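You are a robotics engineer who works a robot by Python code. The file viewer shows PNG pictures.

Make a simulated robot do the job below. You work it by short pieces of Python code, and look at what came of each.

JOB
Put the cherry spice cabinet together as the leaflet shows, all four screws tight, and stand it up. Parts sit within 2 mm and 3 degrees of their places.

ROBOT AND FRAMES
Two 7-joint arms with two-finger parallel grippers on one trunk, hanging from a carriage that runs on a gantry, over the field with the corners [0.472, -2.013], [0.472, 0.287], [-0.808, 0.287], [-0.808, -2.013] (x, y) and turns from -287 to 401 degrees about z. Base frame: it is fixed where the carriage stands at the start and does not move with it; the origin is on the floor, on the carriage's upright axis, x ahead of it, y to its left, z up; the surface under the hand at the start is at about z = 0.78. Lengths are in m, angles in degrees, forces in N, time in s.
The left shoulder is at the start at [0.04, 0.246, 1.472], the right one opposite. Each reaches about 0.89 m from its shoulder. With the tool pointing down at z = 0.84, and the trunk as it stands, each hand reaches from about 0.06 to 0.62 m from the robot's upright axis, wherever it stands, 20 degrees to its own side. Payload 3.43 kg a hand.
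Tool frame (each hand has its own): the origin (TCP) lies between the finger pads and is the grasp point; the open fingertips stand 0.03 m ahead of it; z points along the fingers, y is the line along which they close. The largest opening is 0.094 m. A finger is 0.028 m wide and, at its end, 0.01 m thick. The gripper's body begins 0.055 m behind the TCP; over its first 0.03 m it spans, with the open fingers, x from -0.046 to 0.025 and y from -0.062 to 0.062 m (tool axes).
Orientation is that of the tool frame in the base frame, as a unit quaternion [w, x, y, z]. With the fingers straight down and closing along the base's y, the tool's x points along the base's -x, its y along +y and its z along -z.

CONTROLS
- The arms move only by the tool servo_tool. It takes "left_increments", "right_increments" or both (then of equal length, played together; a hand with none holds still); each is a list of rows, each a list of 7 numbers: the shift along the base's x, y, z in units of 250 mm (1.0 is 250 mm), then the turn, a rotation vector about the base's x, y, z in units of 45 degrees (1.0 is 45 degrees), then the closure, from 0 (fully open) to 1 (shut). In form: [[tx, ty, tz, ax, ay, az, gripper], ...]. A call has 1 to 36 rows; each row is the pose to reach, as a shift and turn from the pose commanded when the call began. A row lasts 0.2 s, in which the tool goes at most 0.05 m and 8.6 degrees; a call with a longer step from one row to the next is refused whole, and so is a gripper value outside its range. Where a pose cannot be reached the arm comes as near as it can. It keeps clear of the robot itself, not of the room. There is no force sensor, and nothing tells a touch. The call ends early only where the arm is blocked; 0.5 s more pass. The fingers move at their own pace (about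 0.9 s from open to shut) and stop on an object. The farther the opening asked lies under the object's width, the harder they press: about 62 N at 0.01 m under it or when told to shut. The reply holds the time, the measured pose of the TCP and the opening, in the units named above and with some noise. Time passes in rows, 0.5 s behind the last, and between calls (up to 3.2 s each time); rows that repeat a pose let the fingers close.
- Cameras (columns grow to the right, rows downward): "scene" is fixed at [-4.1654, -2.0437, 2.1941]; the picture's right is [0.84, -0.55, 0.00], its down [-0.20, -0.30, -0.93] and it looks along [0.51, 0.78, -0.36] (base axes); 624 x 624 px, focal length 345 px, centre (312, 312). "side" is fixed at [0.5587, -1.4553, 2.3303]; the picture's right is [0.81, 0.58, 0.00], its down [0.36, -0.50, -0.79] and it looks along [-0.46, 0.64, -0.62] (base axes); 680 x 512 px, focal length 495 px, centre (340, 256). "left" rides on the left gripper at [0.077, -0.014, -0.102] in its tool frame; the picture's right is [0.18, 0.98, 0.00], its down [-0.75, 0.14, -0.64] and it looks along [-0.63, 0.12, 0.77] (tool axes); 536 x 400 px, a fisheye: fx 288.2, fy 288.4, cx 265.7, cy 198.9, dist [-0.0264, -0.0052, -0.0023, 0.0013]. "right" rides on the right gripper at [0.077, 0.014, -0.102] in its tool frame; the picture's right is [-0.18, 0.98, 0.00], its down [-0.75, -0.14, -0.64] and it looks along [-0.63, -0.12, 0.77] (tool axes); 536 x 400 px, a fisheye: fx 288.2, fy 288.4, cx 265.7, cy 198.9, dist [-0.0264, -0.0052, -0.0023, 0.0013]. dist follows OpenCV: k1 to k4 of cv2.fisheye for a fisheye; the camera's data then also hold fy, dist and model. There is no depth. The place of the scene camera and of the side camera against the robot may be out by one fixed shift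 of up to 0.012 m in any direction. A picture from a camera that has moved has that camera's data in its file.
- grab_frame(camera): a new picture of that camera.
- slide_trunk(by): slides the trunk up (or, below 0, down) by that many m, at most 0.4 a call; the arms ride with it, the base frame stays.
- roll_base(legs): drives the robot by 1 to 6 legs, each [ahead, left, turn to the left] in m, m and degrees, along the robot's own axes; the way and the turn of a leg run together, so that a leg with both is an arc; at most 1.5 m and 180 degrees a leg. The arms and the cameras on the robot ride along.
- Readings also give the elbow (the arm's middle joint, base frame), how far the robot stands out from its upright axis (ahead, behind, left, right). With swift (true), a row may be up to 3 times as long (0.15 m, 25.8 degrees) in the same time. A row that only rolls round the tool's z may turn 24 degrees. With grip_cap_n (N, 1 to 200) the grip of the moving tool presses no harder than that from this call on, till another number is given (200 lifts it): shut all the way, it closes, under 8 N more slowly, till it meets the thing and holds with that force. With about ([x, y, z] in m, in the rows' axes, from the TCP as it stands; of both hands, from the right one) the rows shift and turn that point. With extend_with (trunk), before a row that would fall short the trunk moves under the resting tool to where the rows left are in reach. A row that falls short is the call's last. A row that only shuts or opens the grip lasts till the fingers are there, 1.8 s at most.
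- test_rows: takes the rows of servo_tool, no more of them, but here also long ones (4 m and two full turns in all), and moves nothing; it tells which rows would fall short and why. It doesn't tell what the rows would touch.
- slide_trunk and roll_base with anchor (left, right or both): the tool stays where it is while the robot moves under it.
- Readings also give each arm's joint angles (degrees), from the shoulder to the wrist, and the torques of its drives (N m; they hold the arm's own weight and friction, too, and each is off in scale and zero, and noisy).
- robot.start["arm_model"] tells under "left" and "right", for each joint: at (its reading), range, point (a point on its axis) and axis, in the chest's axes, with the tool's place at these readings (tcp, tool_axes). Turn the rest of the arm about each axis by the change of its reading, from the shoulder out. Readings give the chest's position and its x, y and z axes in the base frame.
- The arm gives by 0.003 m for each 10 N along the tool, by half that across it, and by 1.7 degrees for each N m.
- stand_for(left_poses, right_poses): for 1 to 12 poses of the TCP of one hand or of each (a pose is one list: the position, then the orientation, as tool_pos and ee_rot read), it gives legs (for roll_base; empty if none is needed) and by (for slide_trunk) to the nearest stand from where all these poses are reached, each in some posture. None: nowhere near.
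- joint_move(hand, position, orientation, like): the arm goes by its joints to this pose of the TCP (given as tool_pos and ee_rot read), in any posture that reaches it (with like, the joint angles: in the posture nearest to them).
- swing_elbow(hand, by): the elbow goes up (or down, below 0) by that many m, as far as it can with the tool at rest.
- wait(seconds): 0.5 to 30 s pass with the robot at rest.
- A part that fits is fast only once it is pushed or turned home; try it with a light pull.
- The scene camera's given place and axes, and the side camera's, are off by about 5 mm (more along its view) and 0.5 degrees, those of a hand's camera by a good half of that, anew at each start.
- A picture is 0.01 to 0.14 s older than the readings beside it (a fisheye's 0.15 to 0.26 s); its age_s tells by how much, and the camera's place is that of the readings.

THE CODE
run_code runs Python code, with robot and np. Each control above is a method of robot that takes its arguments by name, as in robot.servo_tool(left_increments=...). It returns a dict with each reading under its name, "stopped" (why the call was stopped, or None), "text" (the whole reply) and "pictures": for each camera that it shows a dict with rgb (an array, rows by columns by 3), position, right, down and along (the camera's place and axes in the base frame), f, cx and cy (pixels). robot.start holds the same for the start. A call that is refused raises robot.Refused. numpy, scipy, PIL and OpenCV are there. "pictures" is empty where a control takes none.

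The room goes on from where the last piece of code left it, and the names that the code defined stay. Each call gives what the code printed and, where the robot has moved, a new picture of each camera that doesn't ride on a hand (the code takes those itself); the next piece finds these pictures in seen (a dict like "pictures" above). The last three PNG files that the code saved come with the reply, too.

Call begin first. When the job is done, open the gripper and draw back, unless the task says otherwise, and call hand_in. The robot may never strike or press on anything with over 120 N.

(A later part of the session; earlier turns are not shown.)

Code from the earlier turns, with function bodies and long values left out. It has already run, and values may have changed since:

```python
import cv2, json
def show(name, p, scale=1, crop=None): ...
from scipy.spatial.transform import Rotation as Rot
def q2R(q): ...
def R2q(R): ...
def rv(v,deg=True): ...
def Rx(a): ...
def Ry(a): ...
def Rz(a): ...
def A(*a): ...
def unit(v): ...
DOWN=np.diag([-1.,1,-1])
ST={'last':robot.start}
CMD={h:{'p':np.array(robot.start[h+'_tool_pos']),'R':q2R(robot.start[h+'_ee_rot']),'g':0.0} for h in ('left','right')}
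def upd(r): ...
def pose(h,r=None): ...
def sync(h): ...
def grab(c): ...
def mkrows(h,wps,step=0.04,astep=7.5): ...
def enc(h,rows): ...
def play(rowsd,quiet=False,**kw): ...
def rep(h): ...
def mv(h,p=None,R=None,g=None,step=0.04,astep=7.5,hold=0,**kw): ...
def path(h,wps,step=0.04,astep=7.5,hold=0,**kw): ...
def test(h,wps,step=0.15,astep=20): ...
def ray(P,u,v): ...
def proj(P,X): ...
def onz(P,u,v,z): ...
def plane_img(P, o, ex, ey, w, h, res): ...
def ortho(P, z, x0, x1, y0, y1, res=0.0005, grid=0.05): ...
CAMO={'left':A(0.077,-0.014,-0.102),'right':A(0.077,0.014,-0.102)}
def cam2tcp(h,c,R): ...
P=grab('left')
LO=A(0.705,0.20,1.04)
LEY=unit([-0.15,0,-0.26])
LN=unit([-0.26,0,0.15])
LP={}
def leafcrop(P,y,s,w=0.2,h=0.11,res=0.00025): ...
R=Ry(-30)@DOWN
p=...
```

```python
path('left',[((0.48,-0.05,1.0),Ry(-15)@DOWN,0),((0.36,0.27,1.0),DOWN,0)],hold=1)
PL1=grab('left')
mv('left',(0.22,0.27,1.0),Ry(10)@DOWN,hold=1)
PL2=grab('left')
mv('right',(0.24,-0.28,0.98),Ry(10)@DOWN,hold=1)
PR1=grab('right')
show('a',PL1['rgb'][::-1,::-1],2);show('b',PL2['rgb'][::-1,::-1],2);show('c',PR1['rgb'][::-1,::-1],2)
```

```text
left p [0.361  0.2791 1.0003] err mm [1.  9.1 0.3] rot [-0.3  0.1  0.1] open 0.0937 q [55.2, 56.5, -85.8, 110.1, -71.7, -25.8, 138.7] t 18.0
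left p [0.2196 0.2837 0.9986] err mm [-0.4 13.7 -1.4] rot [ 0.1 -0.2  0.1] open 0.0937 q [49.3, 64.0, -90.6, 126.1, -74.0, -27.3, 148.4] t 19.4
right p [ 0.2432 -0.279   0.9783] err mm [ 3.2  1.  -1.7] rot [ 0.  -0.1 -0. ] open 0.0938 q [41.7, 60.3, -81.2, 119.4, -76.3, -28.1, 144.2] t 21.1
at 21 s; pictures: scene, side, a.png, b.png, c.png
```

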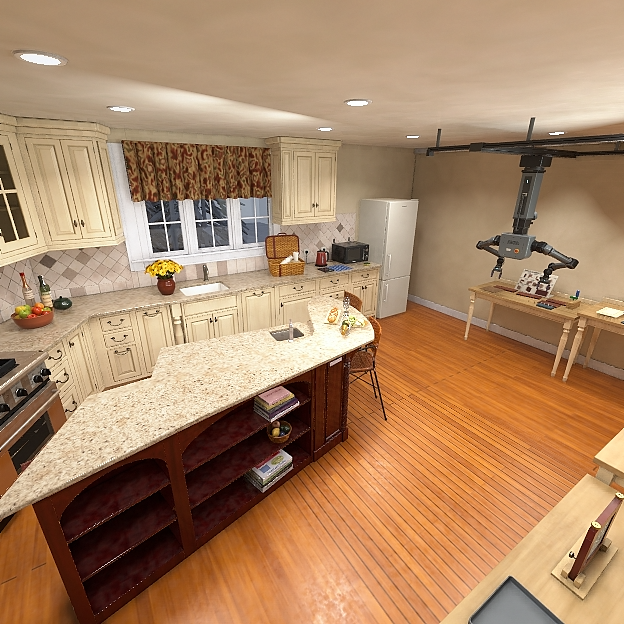

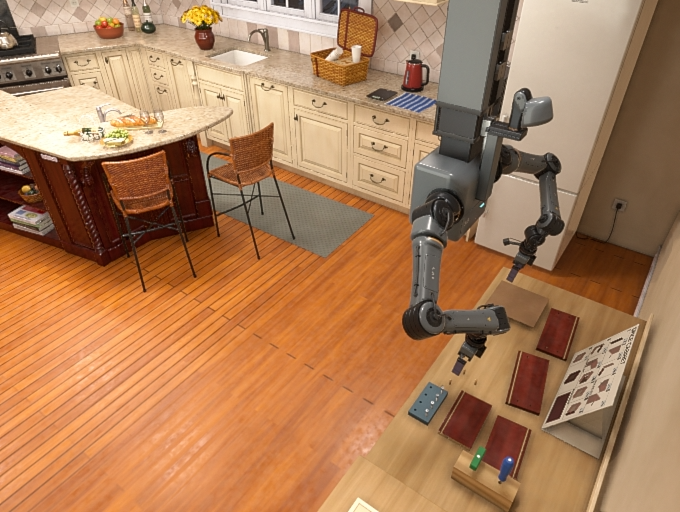

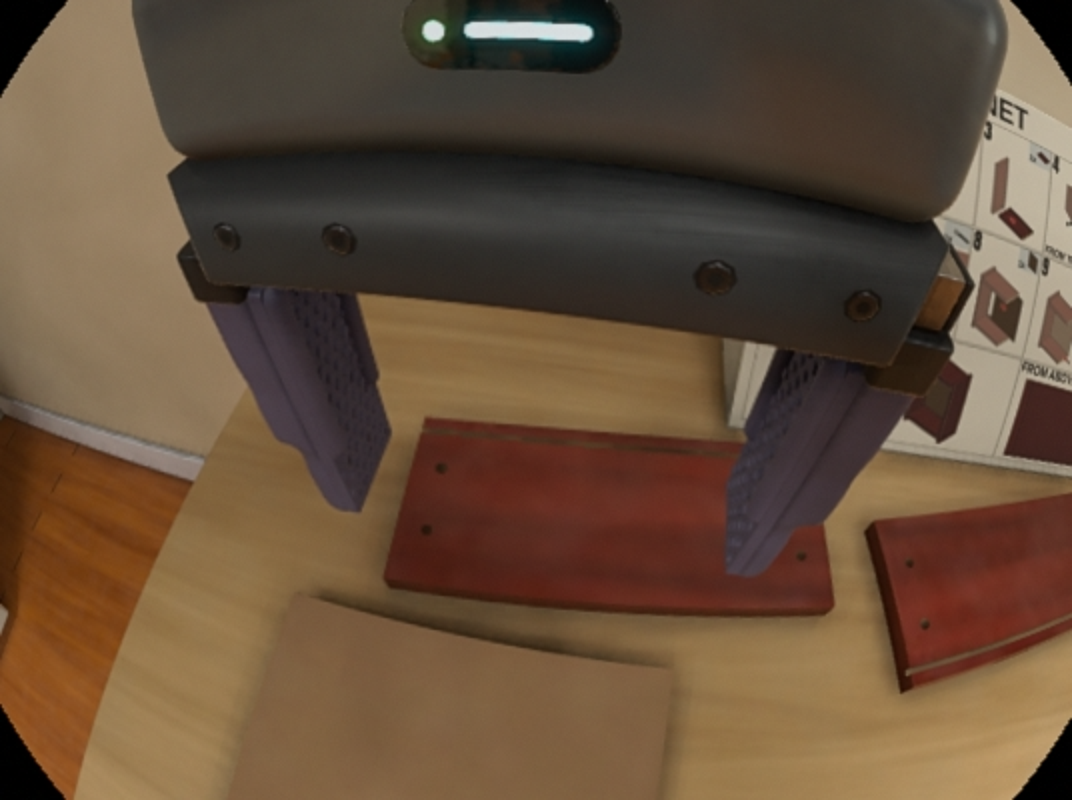

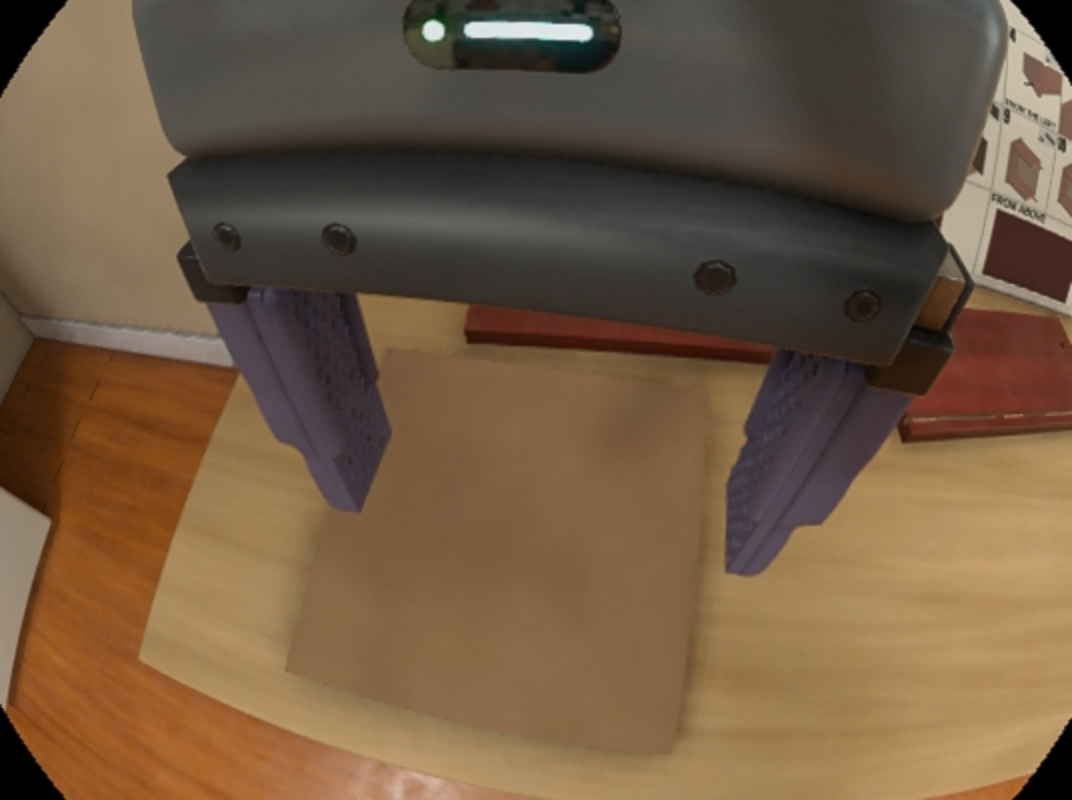

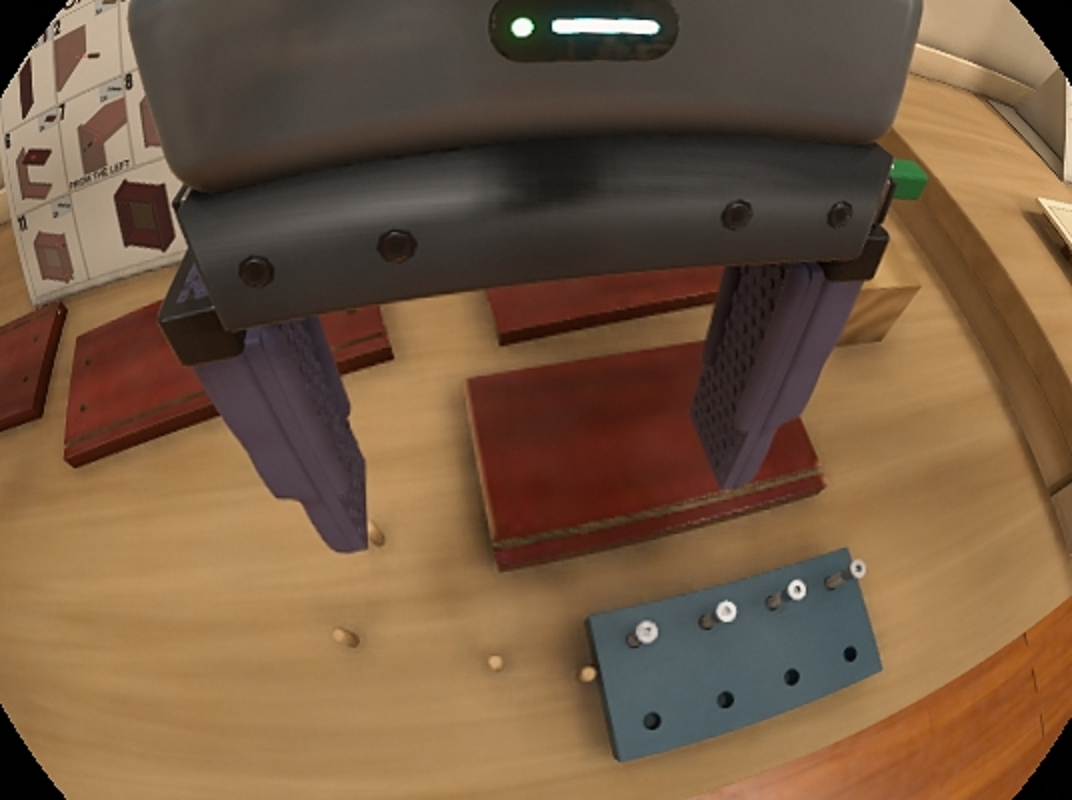

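```python
ps=[]
for i in range(8):
    P=grab('left'); r=ST['last']; ps.append(np.r_[r['left_tool_pos'],r['right_tool_pos'],r['left_ee_rot'],r['clock']])
print(np.array(ps))
print(r['text'])
print(P['position'],P['tp']+P['tR']@CAMO['left'])
print(P['tR'].T@(P['position']-P['tp']), P['tR'].T@np.array([P['right'],P['down'],P['along']]).T)
```

```text
[[ 0.2199  0.2833  0.9986  0.2432 -0.279   0.9783 -0.086  -0.001   0.996   0.001  21.1   ]
 [ 0.2199  0.2833  0.9986  0.2432 -0.279   0.9783 -0.086  -0.001   0.996   0.001  21.1   ]
 [ 0.2199  0.2833  0.9986  0.2432 -0.279   0.9783 -0.086  -0.001   0.996   0.001  21.1   ]
 [ 0.2199  0.2833  0.9986  0.2432 -0.279   0.9783 -0.086  -0.001   0.996   0.001  21.1   ]
 [ 0.2199  0.2833  0.9986  0.2432 -0.279   0.9783 -0.086  -0.001   0.996   0.001  21.1   ]
 [ 0.2199  0.2833  0.9986  0.2432 -0.279   0.9783 -0.086  -0.001   0.996   0.001  21.1   ]
 [ 0.2199  0.2833  0.9986  0.2432 -0.279   0.9783 -0.086  -0.001   0.996   0.001  21.1   ]
 [ 0.2199  0.2833  0.9986  0.2432 -0.279   0.9783 -0.086  -0.001   0.996   0.001  21.1   ]]
clock: 21.1
left_tool_pos: [0.2199, 0.2833, 0.9986]
left_ee_rot: [-0.086, -0.001, 0.996, 0.001]
left_opening: 0.0937
left_joint angles: [49.3, 63.9, -90.6, 125.8, -73.8, -27.3, 148.1]
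left_joint torques: [9.59, 6.27, 5.71, 4.78, -0.22, 0.1, 0.09]
left_elbow: [0.1744, 0.5386, 1.356]
right_tool_pos: [0.2432, -0.279, 0.9783]
right_ee_rot: [-0.086, 0.0, 0.996, 0.0]
right_opening: 0.0938
right_joint angles: [41.7, 60.3, -81.2, 119.4, -76.3, -28.1, 144.2]
right_joint torques: [9.82, 6.77, 6.3, 4.5, -0.07, 0.33, -0.07]
right_elbow: [0.1718, -0.5258, 1.3332]
right joints allow a turn about the tool's z of: [30.0, -320.0]
trunk travel left (down, up): [-0.625, 0.156]
robot x, y, heading: [0.0, 0.0027, 0.1]
stands out: [0.383, 0.094, 0.604, 0.597]
chest position: [-0.0005, -0.0, 1.471]
chest axes: [[1.0, 0.0, 0.0001], [0.0, 1.0, -0.0002], [-0.0001, 0.0002, 1.0]]
Traceback (most recent call last):
  File "code7", line 7, in <module>
    print(P['position'],P['tp']+P['tR']@CAMO['left'])
                        ~^^^^^^
KeyError: 'tp'
at 21 s; pictures: none, as the robot has not moved
```

```python
r=robot.grab_frame(camera='left'); print(r.keys()); print(r['text'])
for i in range(5):
    P=grab('left'); print(P['position'],P['along'],P['right'],P['age_s'])
for i in range(5):
    r=upd(robot.wait(seconds=0.5)); print(r['left_tool_pos'],r['left_ee_rot'],r['right_tool_pos'],r['right_ee_rot'])
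    P=grab('left'); print('   ',P['position'],P['along'],P['right'],P['age_s'])
```

```text
dict_keys(['stopped', 'text', 'taken', 'pictures'])
taken
[0.1624 0.2696 1.111 ] [ 0.4903  0.1198 -0.8633] [-0.1828  0.9826  0.0325] 0.168
[0.1624 0.2696 1.111 ] [ 0.4903  0.1198 -0.8633] [-0.1828  0.9826  0.0325] 0.168
[0.1624 0.2696 1.111 ] [ 0.4903  0.1198 -0.8633] [-0.1828  0.9826  0.0325] 0.168
[0.1624 0.2696 1.111 ] [ 0.4903  0.1198 -0.8633] [-0.1828  0.9826  0.0325] 0.168
[0.1624 0.2696 1.111 ] [ 0.4903  0.1198 -0.8633] [-0.1828  0.9826  0.0325] 0.168
[0.2197, 0.2837, 0.9986] [-0.086, -0.001, 0.996, 0.001] [0.2433, -0.2788, 0.9783] [-0.086, 0.0, 0.996, 0.001]
    [0.1622 0.2699 1.111 ] [ 0.4902  0.1201 -0.8633] [-0.1829  0.9826  0.0329] 0.177
[0.2197, 0.2837, 0.9986] [-0.086, -0.001, 0.996, 0.001] [0.2434, -0.2789, 0.9783] [-0.086, 0.0, 0.996, 0.001]
    [0.1622 0.2699 1.111 ] [ 0.4902  0.1201 -0.8633] [-0.1829  0.9826  0.0328] 0.185
[0.2198, 0.2837, 0.9986] [-0.086, -0.001, 0.996, 0.001] [0.2434, -0.2789, 0.9783] [-0.086, 0.0, 0.996, 0.001]
    [0.1622 0.2699 1.111 ] [ 0.4902  0.1201 -0.8633] [-0.1828  0.9826  0.0328] 0.193
[0.2197, 0.2837, 0.9986] [-0.086, -0.001, 0.996, 0.001] [0.2434, -0.2789, 0.9783] [-0.086, 0.0, 0.996, 0.001]
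    [0.1622 0.2699 1.111 ] [ 0.4902  0.12   -0.8633] [-0.1828  0.9826  0.0328] 0.168
[0.2198, 0.2837, 0.9986] [-0.086, -0.001, 0.996, 0.001] [0.2434, -0.2789, 0.9783] [-0.086, 0.0, 0.996, 0.001]
    [0.1622 0.2699 1.111 ] [ 0.4902  0.12   -0.8633] [-0.1828  0.9826  0.0328] 0.177
at 24 s; pictures: scene, side
```

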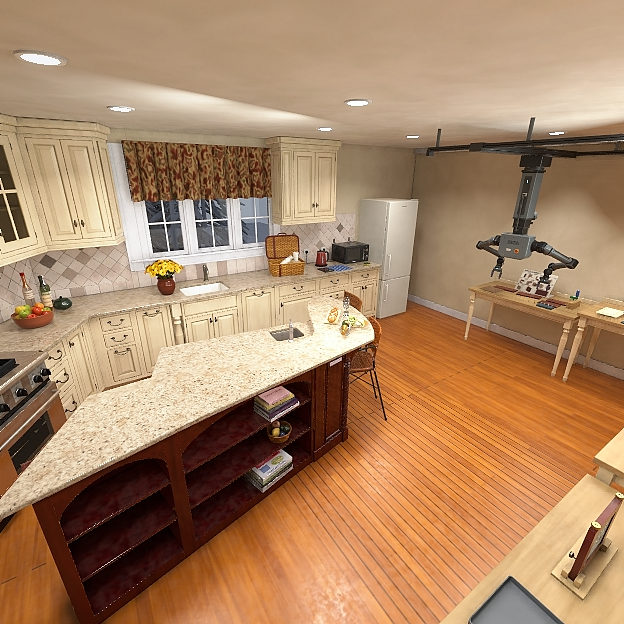

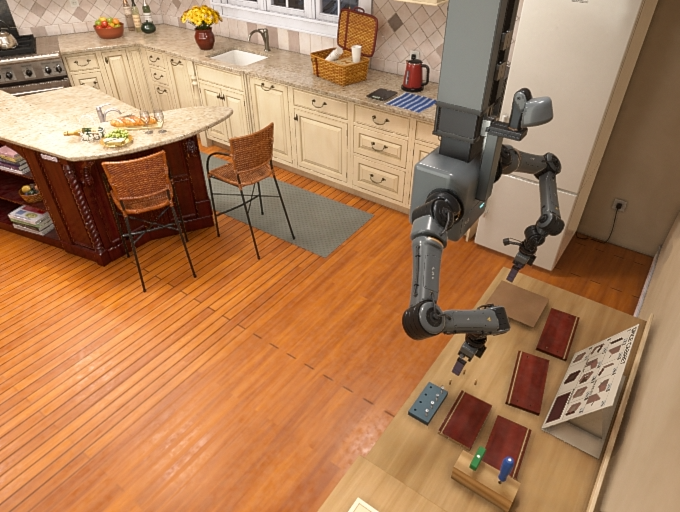

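```python
LOG=[]
def snap(h,wait=False):
    if wait: upd(robot.wait(seconds=0.5))
    P=robot.grab_frame(camera=h)['pictures'][h]
    P['cam']=h
    if h in CMD:
        P['tp'],P['tR']=pose(h); P['q']=ST['last'][h+'_joint angles']; P['open']=ST['last'][h+'_opening']
    LOG.append(P); P['id']=len(LOG)-1
    return P
sync('left')
for p,R in [((0.30,0.1,1.0),Ry(10)@DOWN),((0.40,0.0,0.95),Ry(15)@DOWN),((0.40,0.27,0.95),Ry(15)@DOWN),((0.30,0.27,0.95),Ry(0)@DOWN)]:
    r=mv('left',p,R,hold=2)
    P=snap('left',True); rep('left')
    print('   mount',P['tR'].T@(P['position']-P['tp']), r['chest position'])
print(r['text'])
show('a',LOG[1]['rgb'][::-1,::-1],2);show('b',LOG[2]['rgb'][::-1,::-1],2)
```

```text
left p [0.3021 0.0956 1.0015] err mm [ 2.1 -4.4  1.5] rot [-0.1  0.2  0.1] open 0.0937 q [69.9, 25.5, -106.4, 108.0, -72.8, -14.7, 171.5] t 25.3
left p [0.3023 0.0952 1.0015] err mm [ 2.3 -4.8  1.5] rot [-0.2  0.1  0. ] open 0.0937 q [69.9, 25.6, -106.3, 108.1, -72.7, -14.8, 171.5] t 25.8
   mount [ 0.077  -0.0139 -0.1013] [-0.0008, 0.0005, 1.4713]
left p [ 0.4012 -0.0013  0.9522] err mm [ 1.2 -1.3  2.2] rot [-0.2  0.2  0. ] open 0.0937 q [67.3, 1.7, -105.8, 64.1, -72.1, 0.2, 153.3] t 27.2
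left p [ 0.4015 -0.0017  0.9524] err mm [ 1.5 -1.7  2.4] rot [-0.3  0.1  0. ] open 0.0937 q [67.3, 1.8, -105.7, 64.3, -72.1, 0.0, 153.5] t 27.7
   mount [ 0.0771 -0.014  -0.1011] [-0.0007, 0.0005, 1.4713]
left p [0.3993 0.2677 0.9557] err mm [-0.7 -2.3  5.7] rot [-0.3  0.1  0. ] open 0.0937 q [71.8, 39.1, -111.0, 85.1, -66.7, -0.3, 136.3] t 29.7
left p [0.3993 0.2673 0.9556] err mm [-0.7 -2.7  5.6] rot [-0.3  0.1  0. ] open 0.0937 q [71.8, 39.0, -111.0, 85.1, -66.7, -0.3, 136.3] t 30.2
   mount [ 0.077  -0.0135 -0.1026] [0.0004, -0.0014, 1.4726]
left p [0.2997 0.2686 0.9517] err mm [-0.3 -1.4  1.7] rot [-0.3  0.  -0. ] open 0.0937 q [67.7, 54.6, -115.4, 114.4, -53.0, -28.5, 143.0] t 31.5
left p [0.3    0.2686 0.9517] err mm [ 0.  -1.4  1.7] rot [-0.3  0.1 -0.1] open 0.0937 q [67.7, 54.5, -115.4, 114.3, -53.0, -28.4, 143.0] t 32.0
   mount [ 0.0761 -0.016  -0.1006] [-0.0, -0.0003, 1.4691]
clock: 31.5
left_tool_pos: [0.2997, 0.2686, 0.9517]
left_ee_rot: [0.0, 0.0, 1.0, -0.003]
left_opening: 0.0937
left_joint angles: [67.7, 54.6, -115.4, 114.4, -53.0, -28.5, 143.0]
left_joint torques: [13.41, 2.42, 6.37, 3.7, -0.03, 0.08, 0.02]
left_elbow: [0.2378, 0.5056, 1.376]
right_tool_pos: [0.2425, -0.2785, 0.9802]
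right_ee_rot: [-0.086, 0.0, 0.996, 0.001]
right_opening: 0.0938
right_joint angles: [43.2, 60.4, -82.8, 119.6, -75.8, -27.6, 144.5]
right_joint torques: [9.76, 5.93, 5.76, 4.51, -0.15, 0.2, -0.01]
right_elbow: [0.1773, -0.5257, 1.3272]
left joints allow a turn about the tool's z of: [320.0, -30.0]
trunk travel left (down, up): [-0.625, 0.156]
robot x, y, heading: [0.0, 0.0027, 0.1]
stands out: [0.397, 0.094, 0.585, 0.597]
chest position: [-0.0, -0.0003, 1.4691]
chest axes: [[1.0, 0.0, -0.0001], [0.0, 1.0, 0.0001], [0.0001, -0.0001, 1.0]]
at 32 s; pictures: scene, side, a.png, b.png
```

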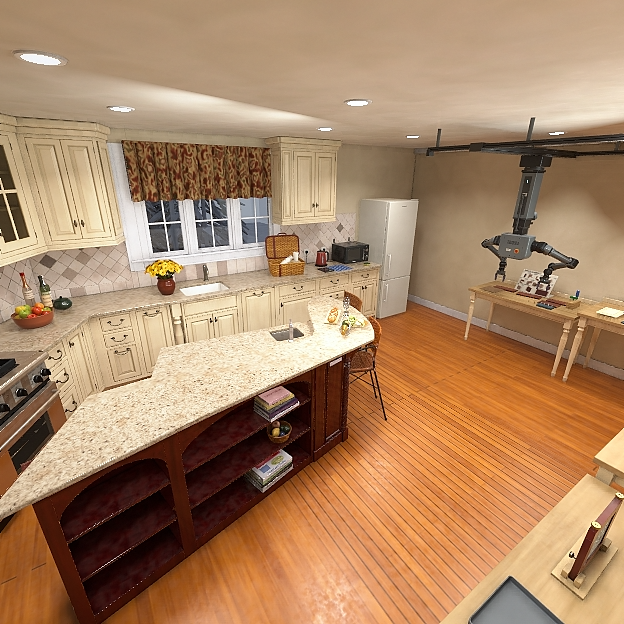

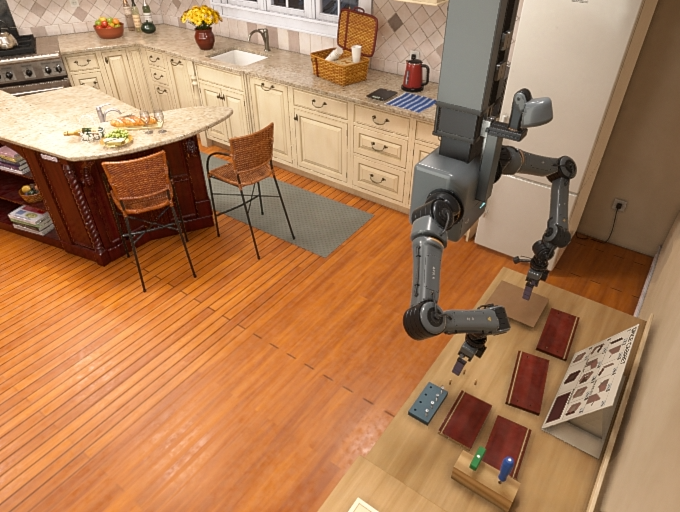

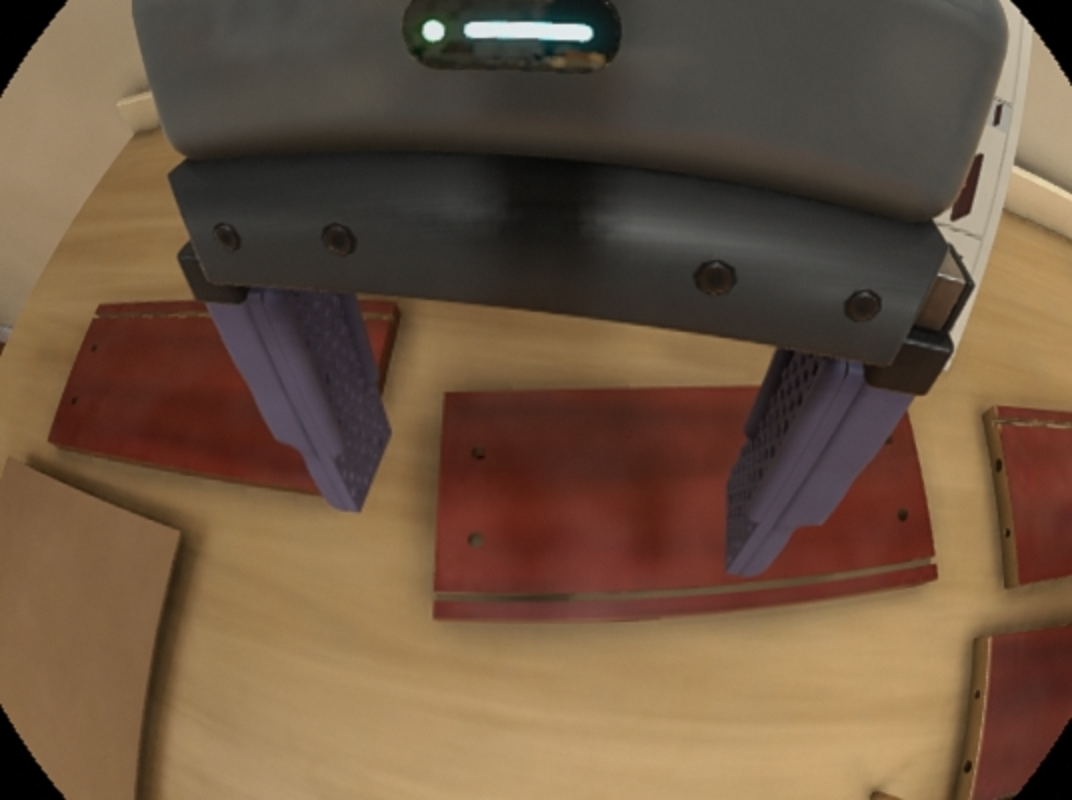

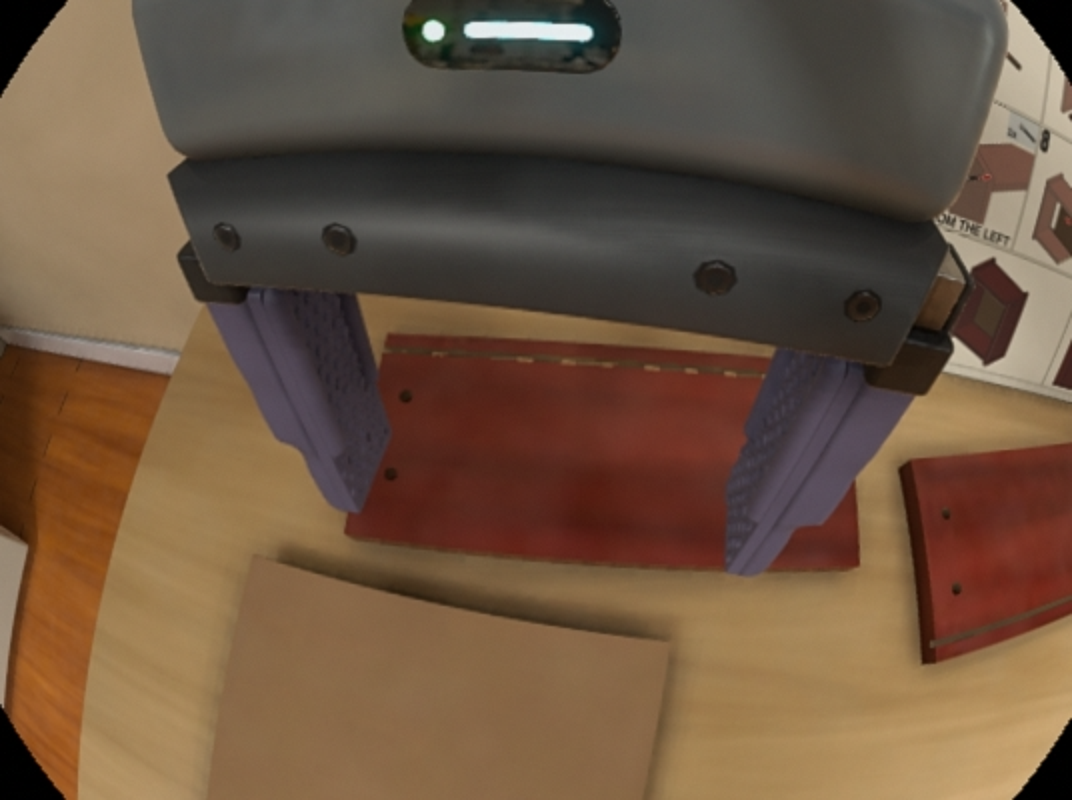

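```python
def lookpose(h,T,R,d,dirt=(-0.33,0,0.94)):
    v=unit(dirt); v=unit(v+A(0,0.08 if h=='left' else -0.08,0))
    c=np.array(T)-R@v*d
    return cam2tcp(h,c,R)
def play(rowsd,quiet=False,**kw):
    n=max(len(v) for v in rowsd.values())
    for h in rowsd: rowsd[h]=rowsd[h]+[rowsd[h][-1]]*(n-len(rowsd[h]))
    m=36
    for i in range(0,n,m):
        ch={h:v[i:i+m] for h,v in rowsd.items()}
        r=upd(robot.servo_tool(**{h+'_increments':enc(h,v) for h,v in ch.items()},**kw))
        for h,v in ch.items():
            CMD[h]={'p':v[-1][0],'R':v[-1][1],'g':v[-1][2]}
        keys=('clock','left_','right_','trunk travel','robot x','stands out','chest','left joints allow','right joints allow')
        extra=[l for l in r['text'].split('\n') if not l.startswith(keys)]
        if extra: print('NOTE:',extra)
        if r['stopped'] or any('short' in l for l in extra):
            print('STOPPED',r['stopped'])
            for h in ch: rep(h); sync(h)
            raise RuntimeError('stopped')
    if not quiet:
        for h in rowsd: rep(h)
    return r
def ok(h,wps):
    t=test(h,wps); 
    if 'every row is in reach' not in t: print(t); return False
    return True
CALL=[]
T=A(0.45,0.10,0.796)
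for yaw,pit,rol,d in [(0,20,0,0.24),(0,0,0,0.22),(-30,15,10,0.25),(-60,20,0,0.22),(-90,15,0,0.25),(-90,0,0,0.28),(-120,20,-10,0.24),(-150,25,0,0.30),(-180,30,0,0.30),(-90,35,0,0.24),(-45,10,-15,0.30),(-10,30,0,0.3)]:
    R=Rz(yaw)@Ry(pit)@Rx(rol)@DOWN
    p=lookpose('left',T,R,d)
    if ok('left',[(p,R,0)]):
        mv('left',p,R,hold=2); P=snap('left',True); CALL.append(P)
def sheet(Ps,name,cols=3,flip=True):
    ims=[(P['rgb'][::-1,::-1] if flip else P['rgb']) if isinstance(P,dict) else P for P in Ps]
    while len(ims)%cols: ims.append(np.zeros_like(ims[0]))
    show(name,np.vstack([np.hstack(ims[i:i+cols]) for i in range(0,len(ims),cols)]))
sheet(CALL,'a')
```

```text
left p [0.4911 0.0939 0.9152] err mm [ 0.9 -1.   2.2] rot [-0.2 -0.1 -0.1] open 0.0937 q [65.4, -10.9, -133.9, 20.5, -66.7, 37.6, 131.1] t 34.4
left p [0.4549 0.0936 0.9044] err mm [ 0.5 -2.9  3.5] rot [-0.2  0.1 -0.2] open 0.0937 q [60.9, 16.6, -100.8, 69.4, -61.8, -19.1, 140.4] t 36.4
left p [0.4632 0.0584 0.9249] err mm [ 3.2 -2.4  1.8] rot [ 0.3  0.3 -0.2] open 0.0937 q [65.1, -8.7, -111.3, 39.1, -78.3, -6.6, 111.8] t 38.5
left p [0.469  0.0618 0.8951] err mm [ 2.1 -1.8  2. ] rot [-0.1  0.4  0.1] open 0.0937 q [60.7, -22.4, -145.9, 18.1, -68.5, 27.0, 85.1] t 40.5
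left p [0.4451 0.0676 0.9274] err mm [ 1.  -3.3  1.4] rot [ 0.4 -0.1 -0.1] open 0.0937 q [73.2, -2.4, -123.9, 64.6, -67.9, -6.7, 72.5] t 42.6
left p [0.4409 0.1112 0.9566] err mm [-0.8 -4.3 -0.8] rot [ 0.1  0.1 -0.1] open 0.0937 q [77.9, 18.8, -119.6, 86.1, -55.9, -9.3, 67.5] t 44.2
left p [0.4472 0.0542 0.9132] err mm [ 2.9 -3.1  1.1] rot [ 0.1  0.2 -0. ] open 0.0937 q [69.8, -13.0, -130.5, 51.0, -71.1, -2.7, 44.3] t 46.5
left p [0.399  0.0764 0.9698] err mm [ 2.6 -4.1  1.2] rot [ 0.3 -0.  -0. ] open 0.0937 q [81.2, 0.7, -130.8, 96.7, -66.9, -32.9, 41.0] t 48.6
left p [0.3796 0.1068 0.9641] err mm [ 0.6 -3.1  1. ] rot [ 0.3 -0.1 -0.1] open 0.0937 q [77.1, 17.6, -132.1, 109.0, -45.9, -55.7, -5.6] t 50.7
left p [0.4467 0.0284 0.898 ] err mm [ 1.8 -2.5 -0.6] rot [ 0.2  0.3 -0.2] open 0.0937 q [32.5, -10.6, -53.0, 42.0, -26.7, -98.1, -16.6] t 55.3
left p [0.4833 0.1173 0.9758] err mm [ 0.8 -2.6  2.1] rot [0.1 0.4 0.1] open 0.0937 q [20.3, -8.3, -9.5, 71.7, 8.8, -110.1, -39.9] t 58.4
left p [0.519  0.0757 0.964 ] err mm [ 0.8 -2.2  0.9] rot [-0.2  0.4 -0.2] open 0.0937 q [52.0, -17.6, -10.5, 12.5, 27.6, -97.1, -17.7] t 61.5
at 62 s; pictures: scene, side, a.png
```

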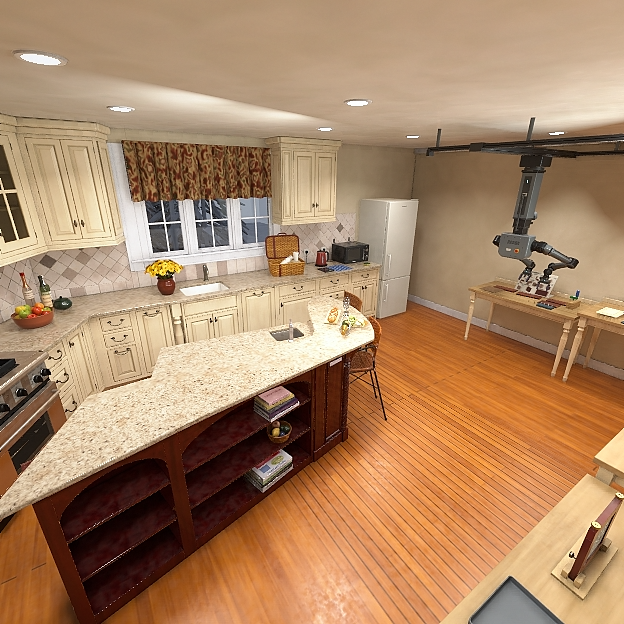

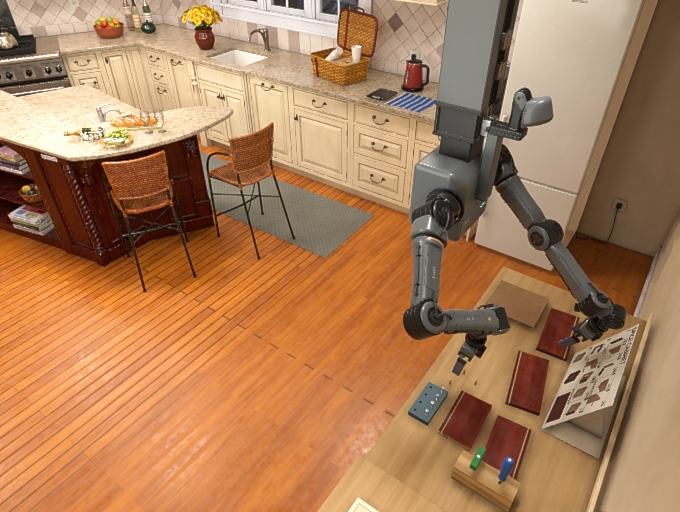

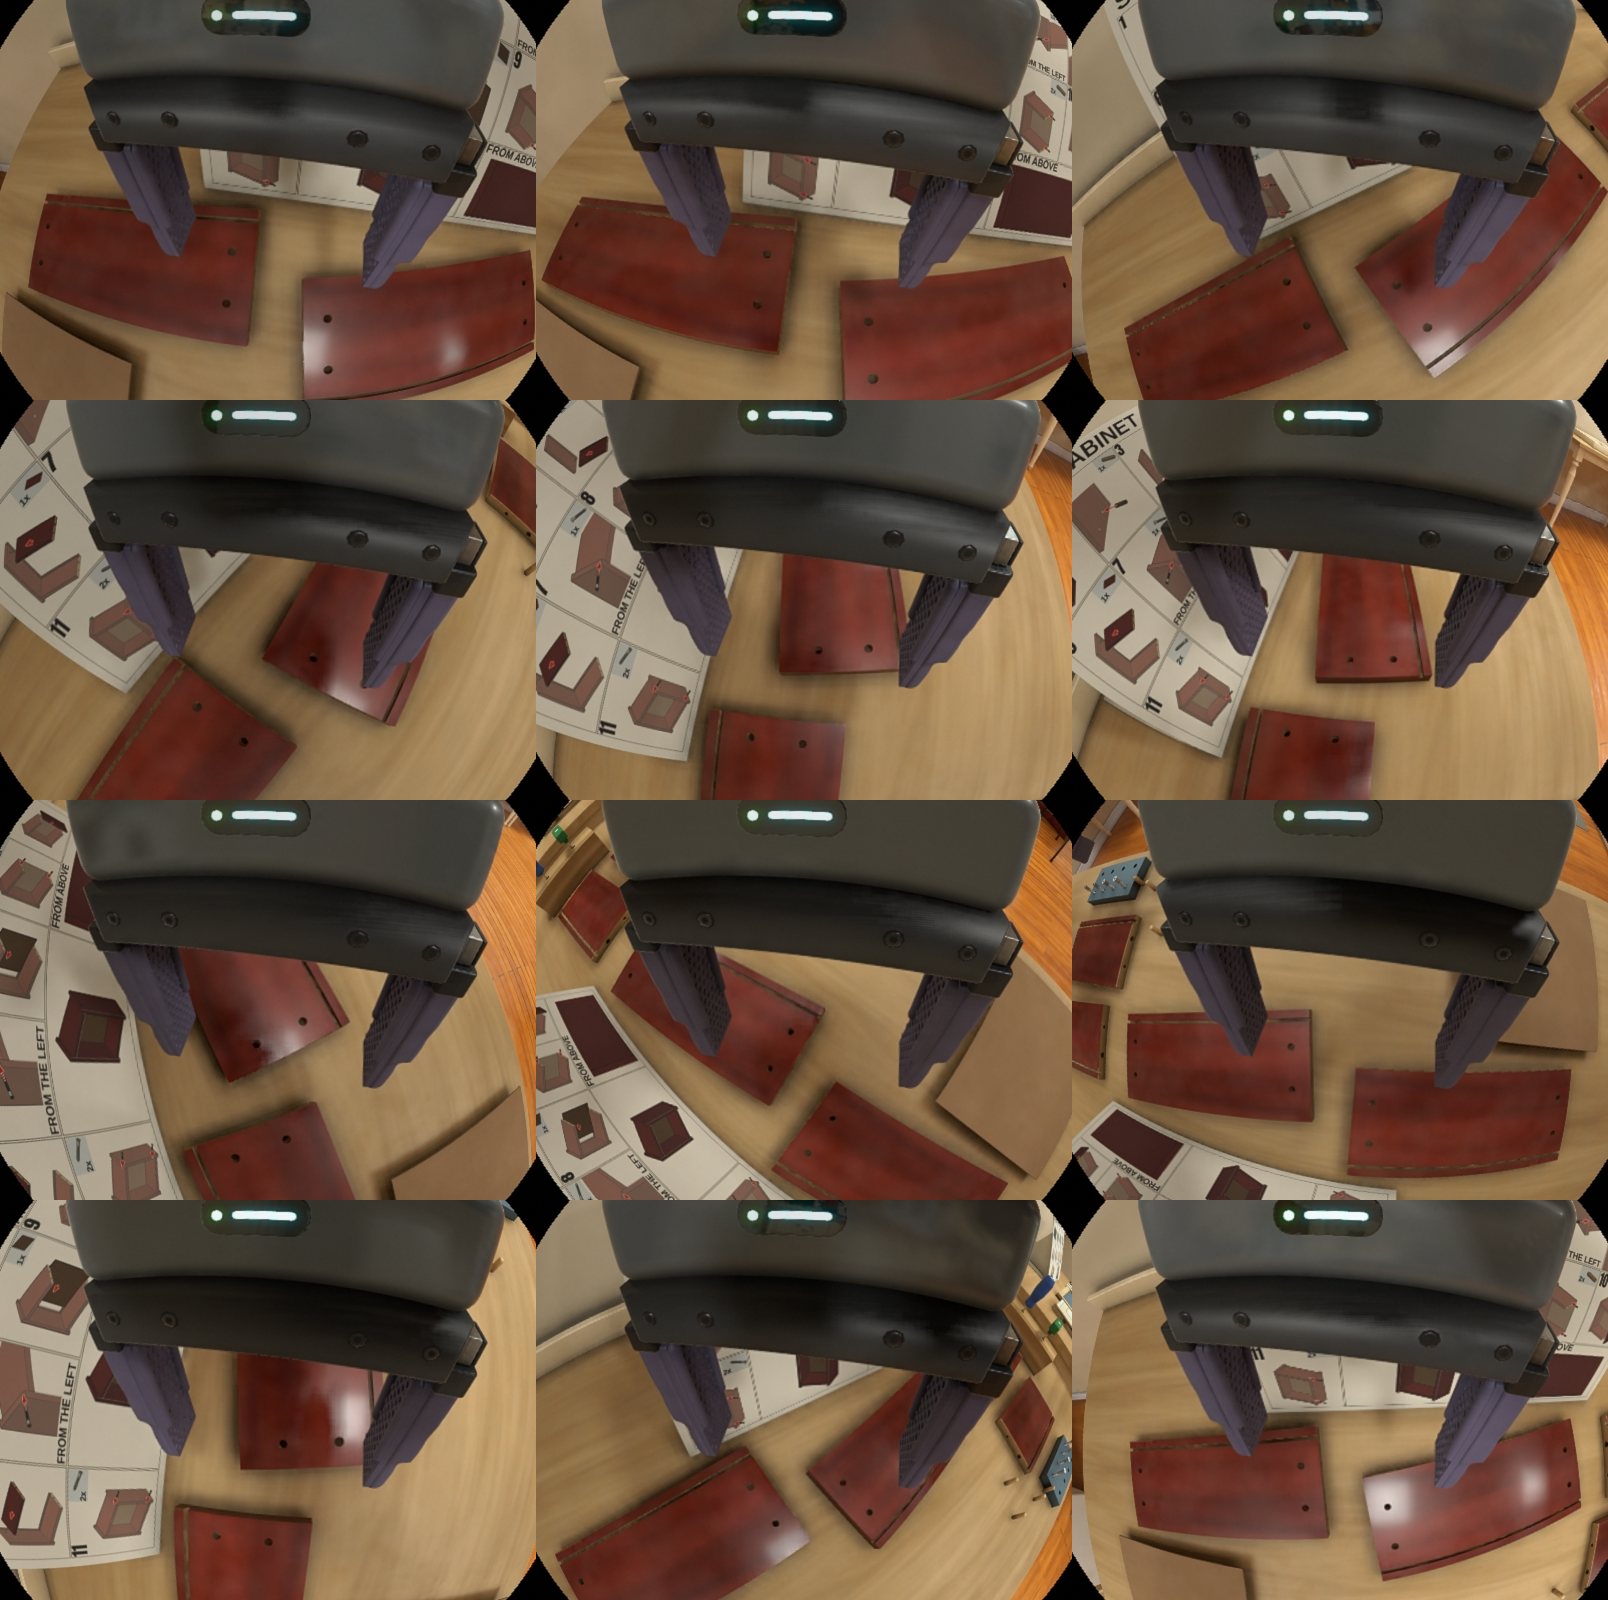

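```python
mv('left',(0.36,0.25,1.0),Rz(-30)@DOWN)
show('a',ortho(CALL[11],0.796,0.33,0.57,-0.22,0.43,0.0005))
show('b',ortho(CALL[8],0.796,0.33,0.57,-0.22,0.43,0.0005))
for P in CALL: print((P['position']-P['tp']-P['tR']@CAMO['left'])*1000, np.degrees(Rot.from_matrix(P['tR'].T@np.array([P['right'],P['down'],P['along']]).T).as_rotvec()))
```

```text
NOTE: ['left hand out of reach, approached as far as the arm can: row 2 (row 2: joint 5 at its end (1 is at the shoulder); short by 0.028 m and 4.0 degrees)']
STOPPED None
left p [0.4861 0.1128 0.9702] err mm [ 126.1 -137.2  -29.8] rot [ 7.8 22.7 15.4] open 0.0937 q [43.5, -13.1, -34.2, 26.0, 82.7, -112.4, -70.4] t 62.9
Traceback (most recent call last):
  File "code11", line 2, in <module>
    mv('left',(0.36,0.25,1.0),Rz(-30)@DOWN)
    ~~^^^^^^^^^^^^^^^^^^^^^^^^^^^^^^^^^^^^^
  File "code2", line 73, in mv
    return play({h:rows},**kw)
  File "code10", line 21, in play
    raise RuntimeError('stopped')
RuntimeError: stopped
at 63 s; pictures: scene, side
```

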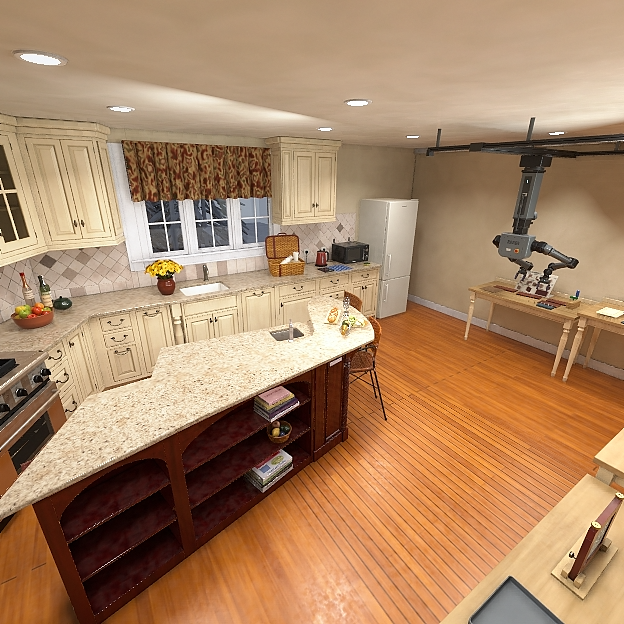

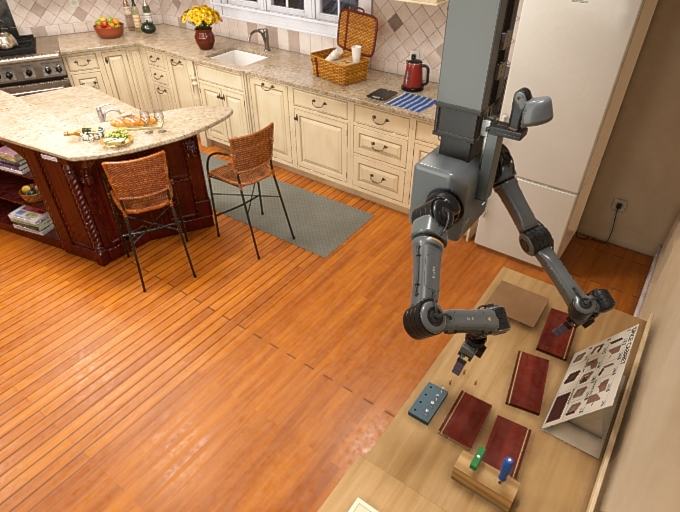

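```python
from scipy.optimize import least_squares
AM=robot.start['arm_model']
def chest():
    r=ST['last']; return np.array(r['chest position']),np.array(r['chest axes']).T
def fk(h,q,ch=None,full=False):
    m=AM[h]; R=np.eye(3); t=np.zeros(3); pts=[]; axs=[]
    for i in range(7):
        a=unit(m['axis'][i]); p=np.array(m['point'][i])
        pts.append(R@p+t); axs.append(R@a)
        th=np.radians(q[i]-m['at'][i]); K=np.array([[0,-a[2],a[1]],[a[2],0,-a[0]],[-a[1],a[0],0]])
        Ri=np.eye(3)+np.sin(th)*K+(1-np.cos(th))*K@K
        t=t+R@(p-Ri@p); R=R@Ri
    cp,cR=ch or chest()
    tp=cp+cR@(R@np.array(m['tcp'])+t); tR=cR@R@np.array(m['tool_axes']).T
    if full: return tp,tR,np.array([cp+cR@x for x in pts]),np.array([cR@x for x in axs])
    return tp,tR
LIM={h:np.array(AM[h]['range']) for h in AM}
def ik(h,p,R,q0,ch=None,wm=0.02,wq=0.0):
    lo,hi=LIM[h].T; mid=(lo+hi)/2; half=(hi-lo)/2; q0=np.clip(np.array(q0,float),lo+.1,hi-.1)
    def f(q):
        tp,tR=fk(h,q,ch)
        return np.r_[(tp-p)*10,Rot.from_matrix(tR@R.T).as_rotvec()*2,wm*((q-mid)/half)**3,wq*np.radians(q-q0)]
    s=least_squares(f,q0,bounds=(lo,hi),x_scale=50,max_nfev=60)
    return s.x,np.linalg.norm(s.fun[:6]),float(np.min(np.minimum(s.x-lo,hi-s.x)))
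def iks(h,p,R,ch=None,n=10,seed=0):
    rng=np.random.default_rng(seed); lo,hi=LIM[h].T; out=[]
    for i in range(n):
        q,e,m=ik(h,np.array(p),R,lo+(hi-lo)*rng.uniform(.15,.85,7),ch)
        if e<0.01 and not any(np.abs(q-o[0]).max()<10 for o in out): out.append((q,m,fk(h,q,ch,True)[2][3]))
    return sorted(out,key=lambda o:-o[1])
def jm(h,p,R,like=None):
    kw={} if like is None else {'like':[float(x) for x in like]}
    r=upd(robot.joint_move(hand=h,position=[float(x) for x in p],orientation=R2q(R),**kw))
    CMD[h]['p']=np.array(p,float); CMD[h]['R']=R
    if r['stopped']: print('STOPPED',r['stopped']); sync(h); raise RuntimeError('stopped')
    rep(h); return r
for P in CALL:
    tp,tR=fk('left',P['q'],(A(0,0,1.471),np.eye(3)))
    print((P['position']-P['tp']-P['tR']@CAMO['left'])*1000,(P['position']-tp-tR@CAMO['left'])*1000, np.degrees(Rot.from_matrix(P['tR'].T@np.array([P['right'],P['down'],P['along']]).T).as_rotvec()))
for o in iks('left',(0.36,0.25,1.0),Rz(-60)@DOWN): print(o)
show('a',ortho(CALL[11],0.796,0.33,0.57,-0.22,0.43,0.0005))
show('b',ortho(CALL[8],0.796,0.33,0.57,-0.22,0.43,0.0005))
```

```text
[ 0.0432 -0.76   -0.6443] [ 0.505  -0.483   0.4506] [-33.2588 -27.6624  75.9128]
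[ 0.7504  0.4839 -1.4084] [ 0.3575  0.5607 -0.6163] [-33.273  -27.6152  75.9805]
[-0.2507 -0.1625  0.7253] [ 1.0556  0.6262 -0.1984] [-33.1159 -27.5444  76.047 ]
[-1.8542 -2.2729 -1.67  ] [-0.526  -0.9734  0.1921] [-33.3193 -27.5151  75.9418]
[ 0.8112 -0.905  -0.3939] [ 0.2897 -0.4448 -0.9107] [-33.2038 -27.6241  75.7228]
[ 0.2556  0.4444 -0.8285] [ 0.2424  0.7214 -1.4576] [-33.1504 -27.6454  75.9197]
[ 0.6474  0.9351 -0.3856] [ 1.4604  1.6117 -0.2247] [-33.2333 -27.4797  75.9851]
[ 1.5977 -0.2401  1.9421] [1.8391 0.1964 1.6773] [-33.1868 -27.5986  76.0447]
[ 0.281  -0.5674 -0.2033] [-0.1162  0.7962  3.9094] [-33.1683 -27.4987  75.9405]
[-0.3526  0.9147  0.891 ] [-0.3028  0.991   0.6104] [-33.2499 -27.6989  75.9354]
[-0.9044 -0.3346 -1.1084] [-0.2732 -0.1662  0.0075] [-33.1644 -27.4966  76.0027]
[ 0.219  -0.5918  0.96  ] [-0.1521 -0.2437  1.9553] [-33.2385 -27.5594  76.1174]
(array([  71.7362,   50.7217, -107.4664,  111.6026,  -63.9397,  -21.9979,   87.5529]), 20.06029770127774, array([0.2631, 0.4897, 1.3895]))
(array([ -10.2761,    8.7779,  -10.3578,  114.811 ,   27.3324, -104.6103,  -74.7391]), 10.389668032824119, array([0.0108, 0.2925, 1.1371]))
at 63 s; pictures: a.png, b.png
```

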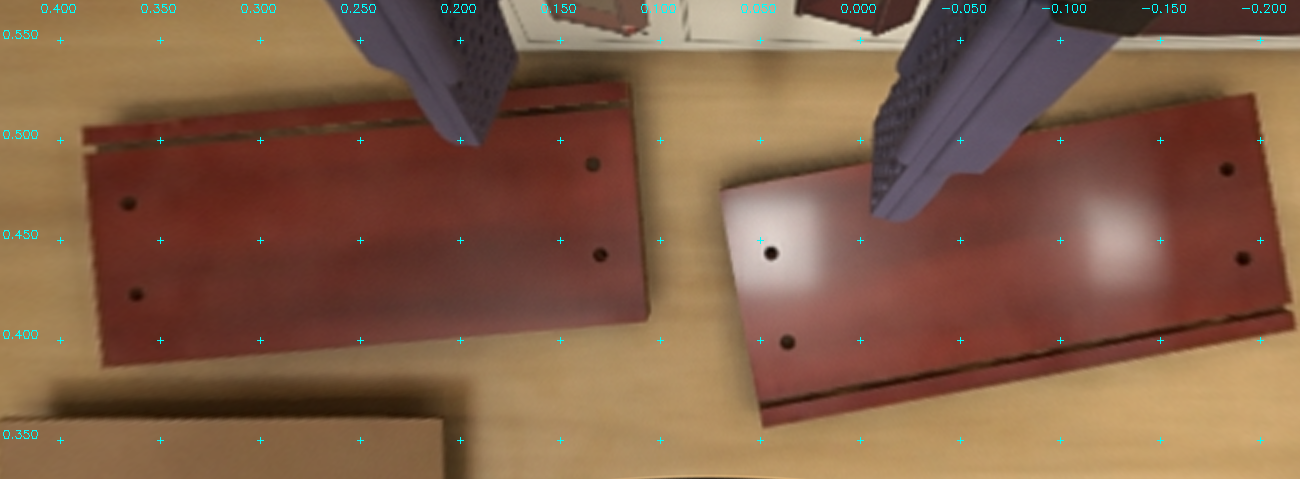

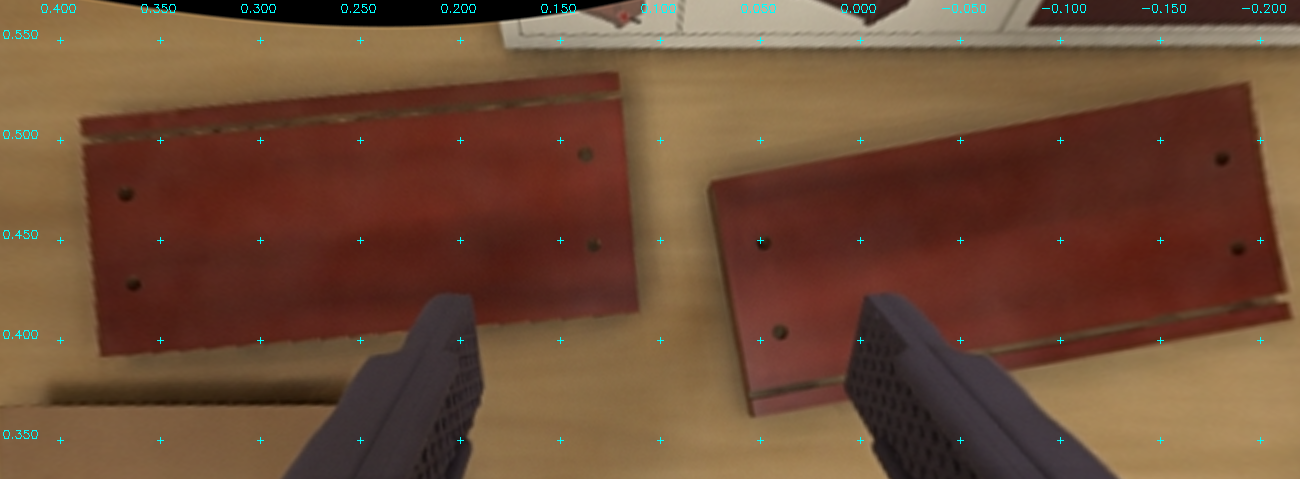

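```python
jm('left',(0.36,0.25,1.0),Rz(-60)@DOWN,[71.7,50.7,-107.5,111.6,-63.9,-22,87.5])
from scipy import ndimage as ndi
def camR(P): return np.array([P['right'],P['down'],P['along']]).T
def find_disk(P,X,rad,search=0.008,res=0.0002,ex=A(0,-1,0),ey=A(-1,0,0),chan='red',sign=-1):
    w=2*(search+rad*1.8)
    o=np.array(X)-ex*w/2-ey*w/2
    im=plane_img(P,o,ex,ey,w,w,res).astype(np.float32)
    f={'red':im[...,0]-0.6*im[...,1],'gray':im.mean(2),'blue':im[...,2]}[chan] if isinstance(chan,str) else chan(im)
    k=int(rad*1.7/res); yy,xx=np.mgrid[-k:k+1,-k:k+1]*res; rr=np.hypot(xx,yy)
    t=(sign*np.clip((rad-rr)/0.001+0.5,0,1)).astype(np.float32)
    m=cv2.matchTemplate(f,t,cv2.TM_CCOEFF_NORMED); m2=cv2.matchTemplate(f,t,cv2.TM_CCOEFF)
    j,i=np.unravel_index(np.argmax(m2),m.shape)
    if not(0<i<m.shape[1]-1 and 0<j<m.shape[0]-1): return None,0,im
    di=(m2[j,i-1]-m2[j,i+1])/(2*(m2[j,i-1]-2*m2[j,i]+m2[j,i+1])); dj=(m2[j-1,i]-m2[j+1,i])/(2*(m2[j-1,i]-2*m2[j,i]+m2[j+1,i]))
    Y=o+ex*(i+di+k)*res+ey*(j+dj+k)*res
    im=im.astype(np.uint8).copy(); cv2.circle(im,(int(round(i+di+k)),int(round(j+dj+k))),int(rad/res),(0,255,0),1)
    return Y,float(m[j,i]),im
H0=np.array([[0.470,0.366],[0.425,0.362],[0.490,0.135],[0.445,0.131],[0.446,0.046],[0.401,0.038],[0.488,-0.182],[0.443,-0.190]])
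H0=np.c_[H0,np.full(8,0.796)]
OBS=[]; tiles=[]
for k,P in enumerate(CALL):
    row=[]
    for j,X in enumerate(H0):
        uv=proj(P,X); Y,sc,im=find_disk(P,X,0.004)
        good=Y is not None and sc>0.8 and 8<uv[0]<528 and 6<uv[1]<250
        if good: OBS.append((k,j,proj(P,Y)))
        im=cv2.resize(im.astype(np.uint8),(100,100)); cv2.putText(im,'%.2f%s'%(sc,'*' if good else ''),(2,12),0,0.4,(255,255,0)); row.append(im)
    tiles.append(np.vstack(row))
show('a',np.hstack(tiles)); print(len(OBS))
```

```text
left p [0.3589 0.2502 0.9998] err mm [-1.1  0.2 -0.2] rot [-0.   0.2 -0. ] open 0.0937 q [72.0, 50.8, -107.5, 111.8, -64.1, -21.8, 87.5] t 67.1
66
at 67 s; pictures: scene, side, a.png
```

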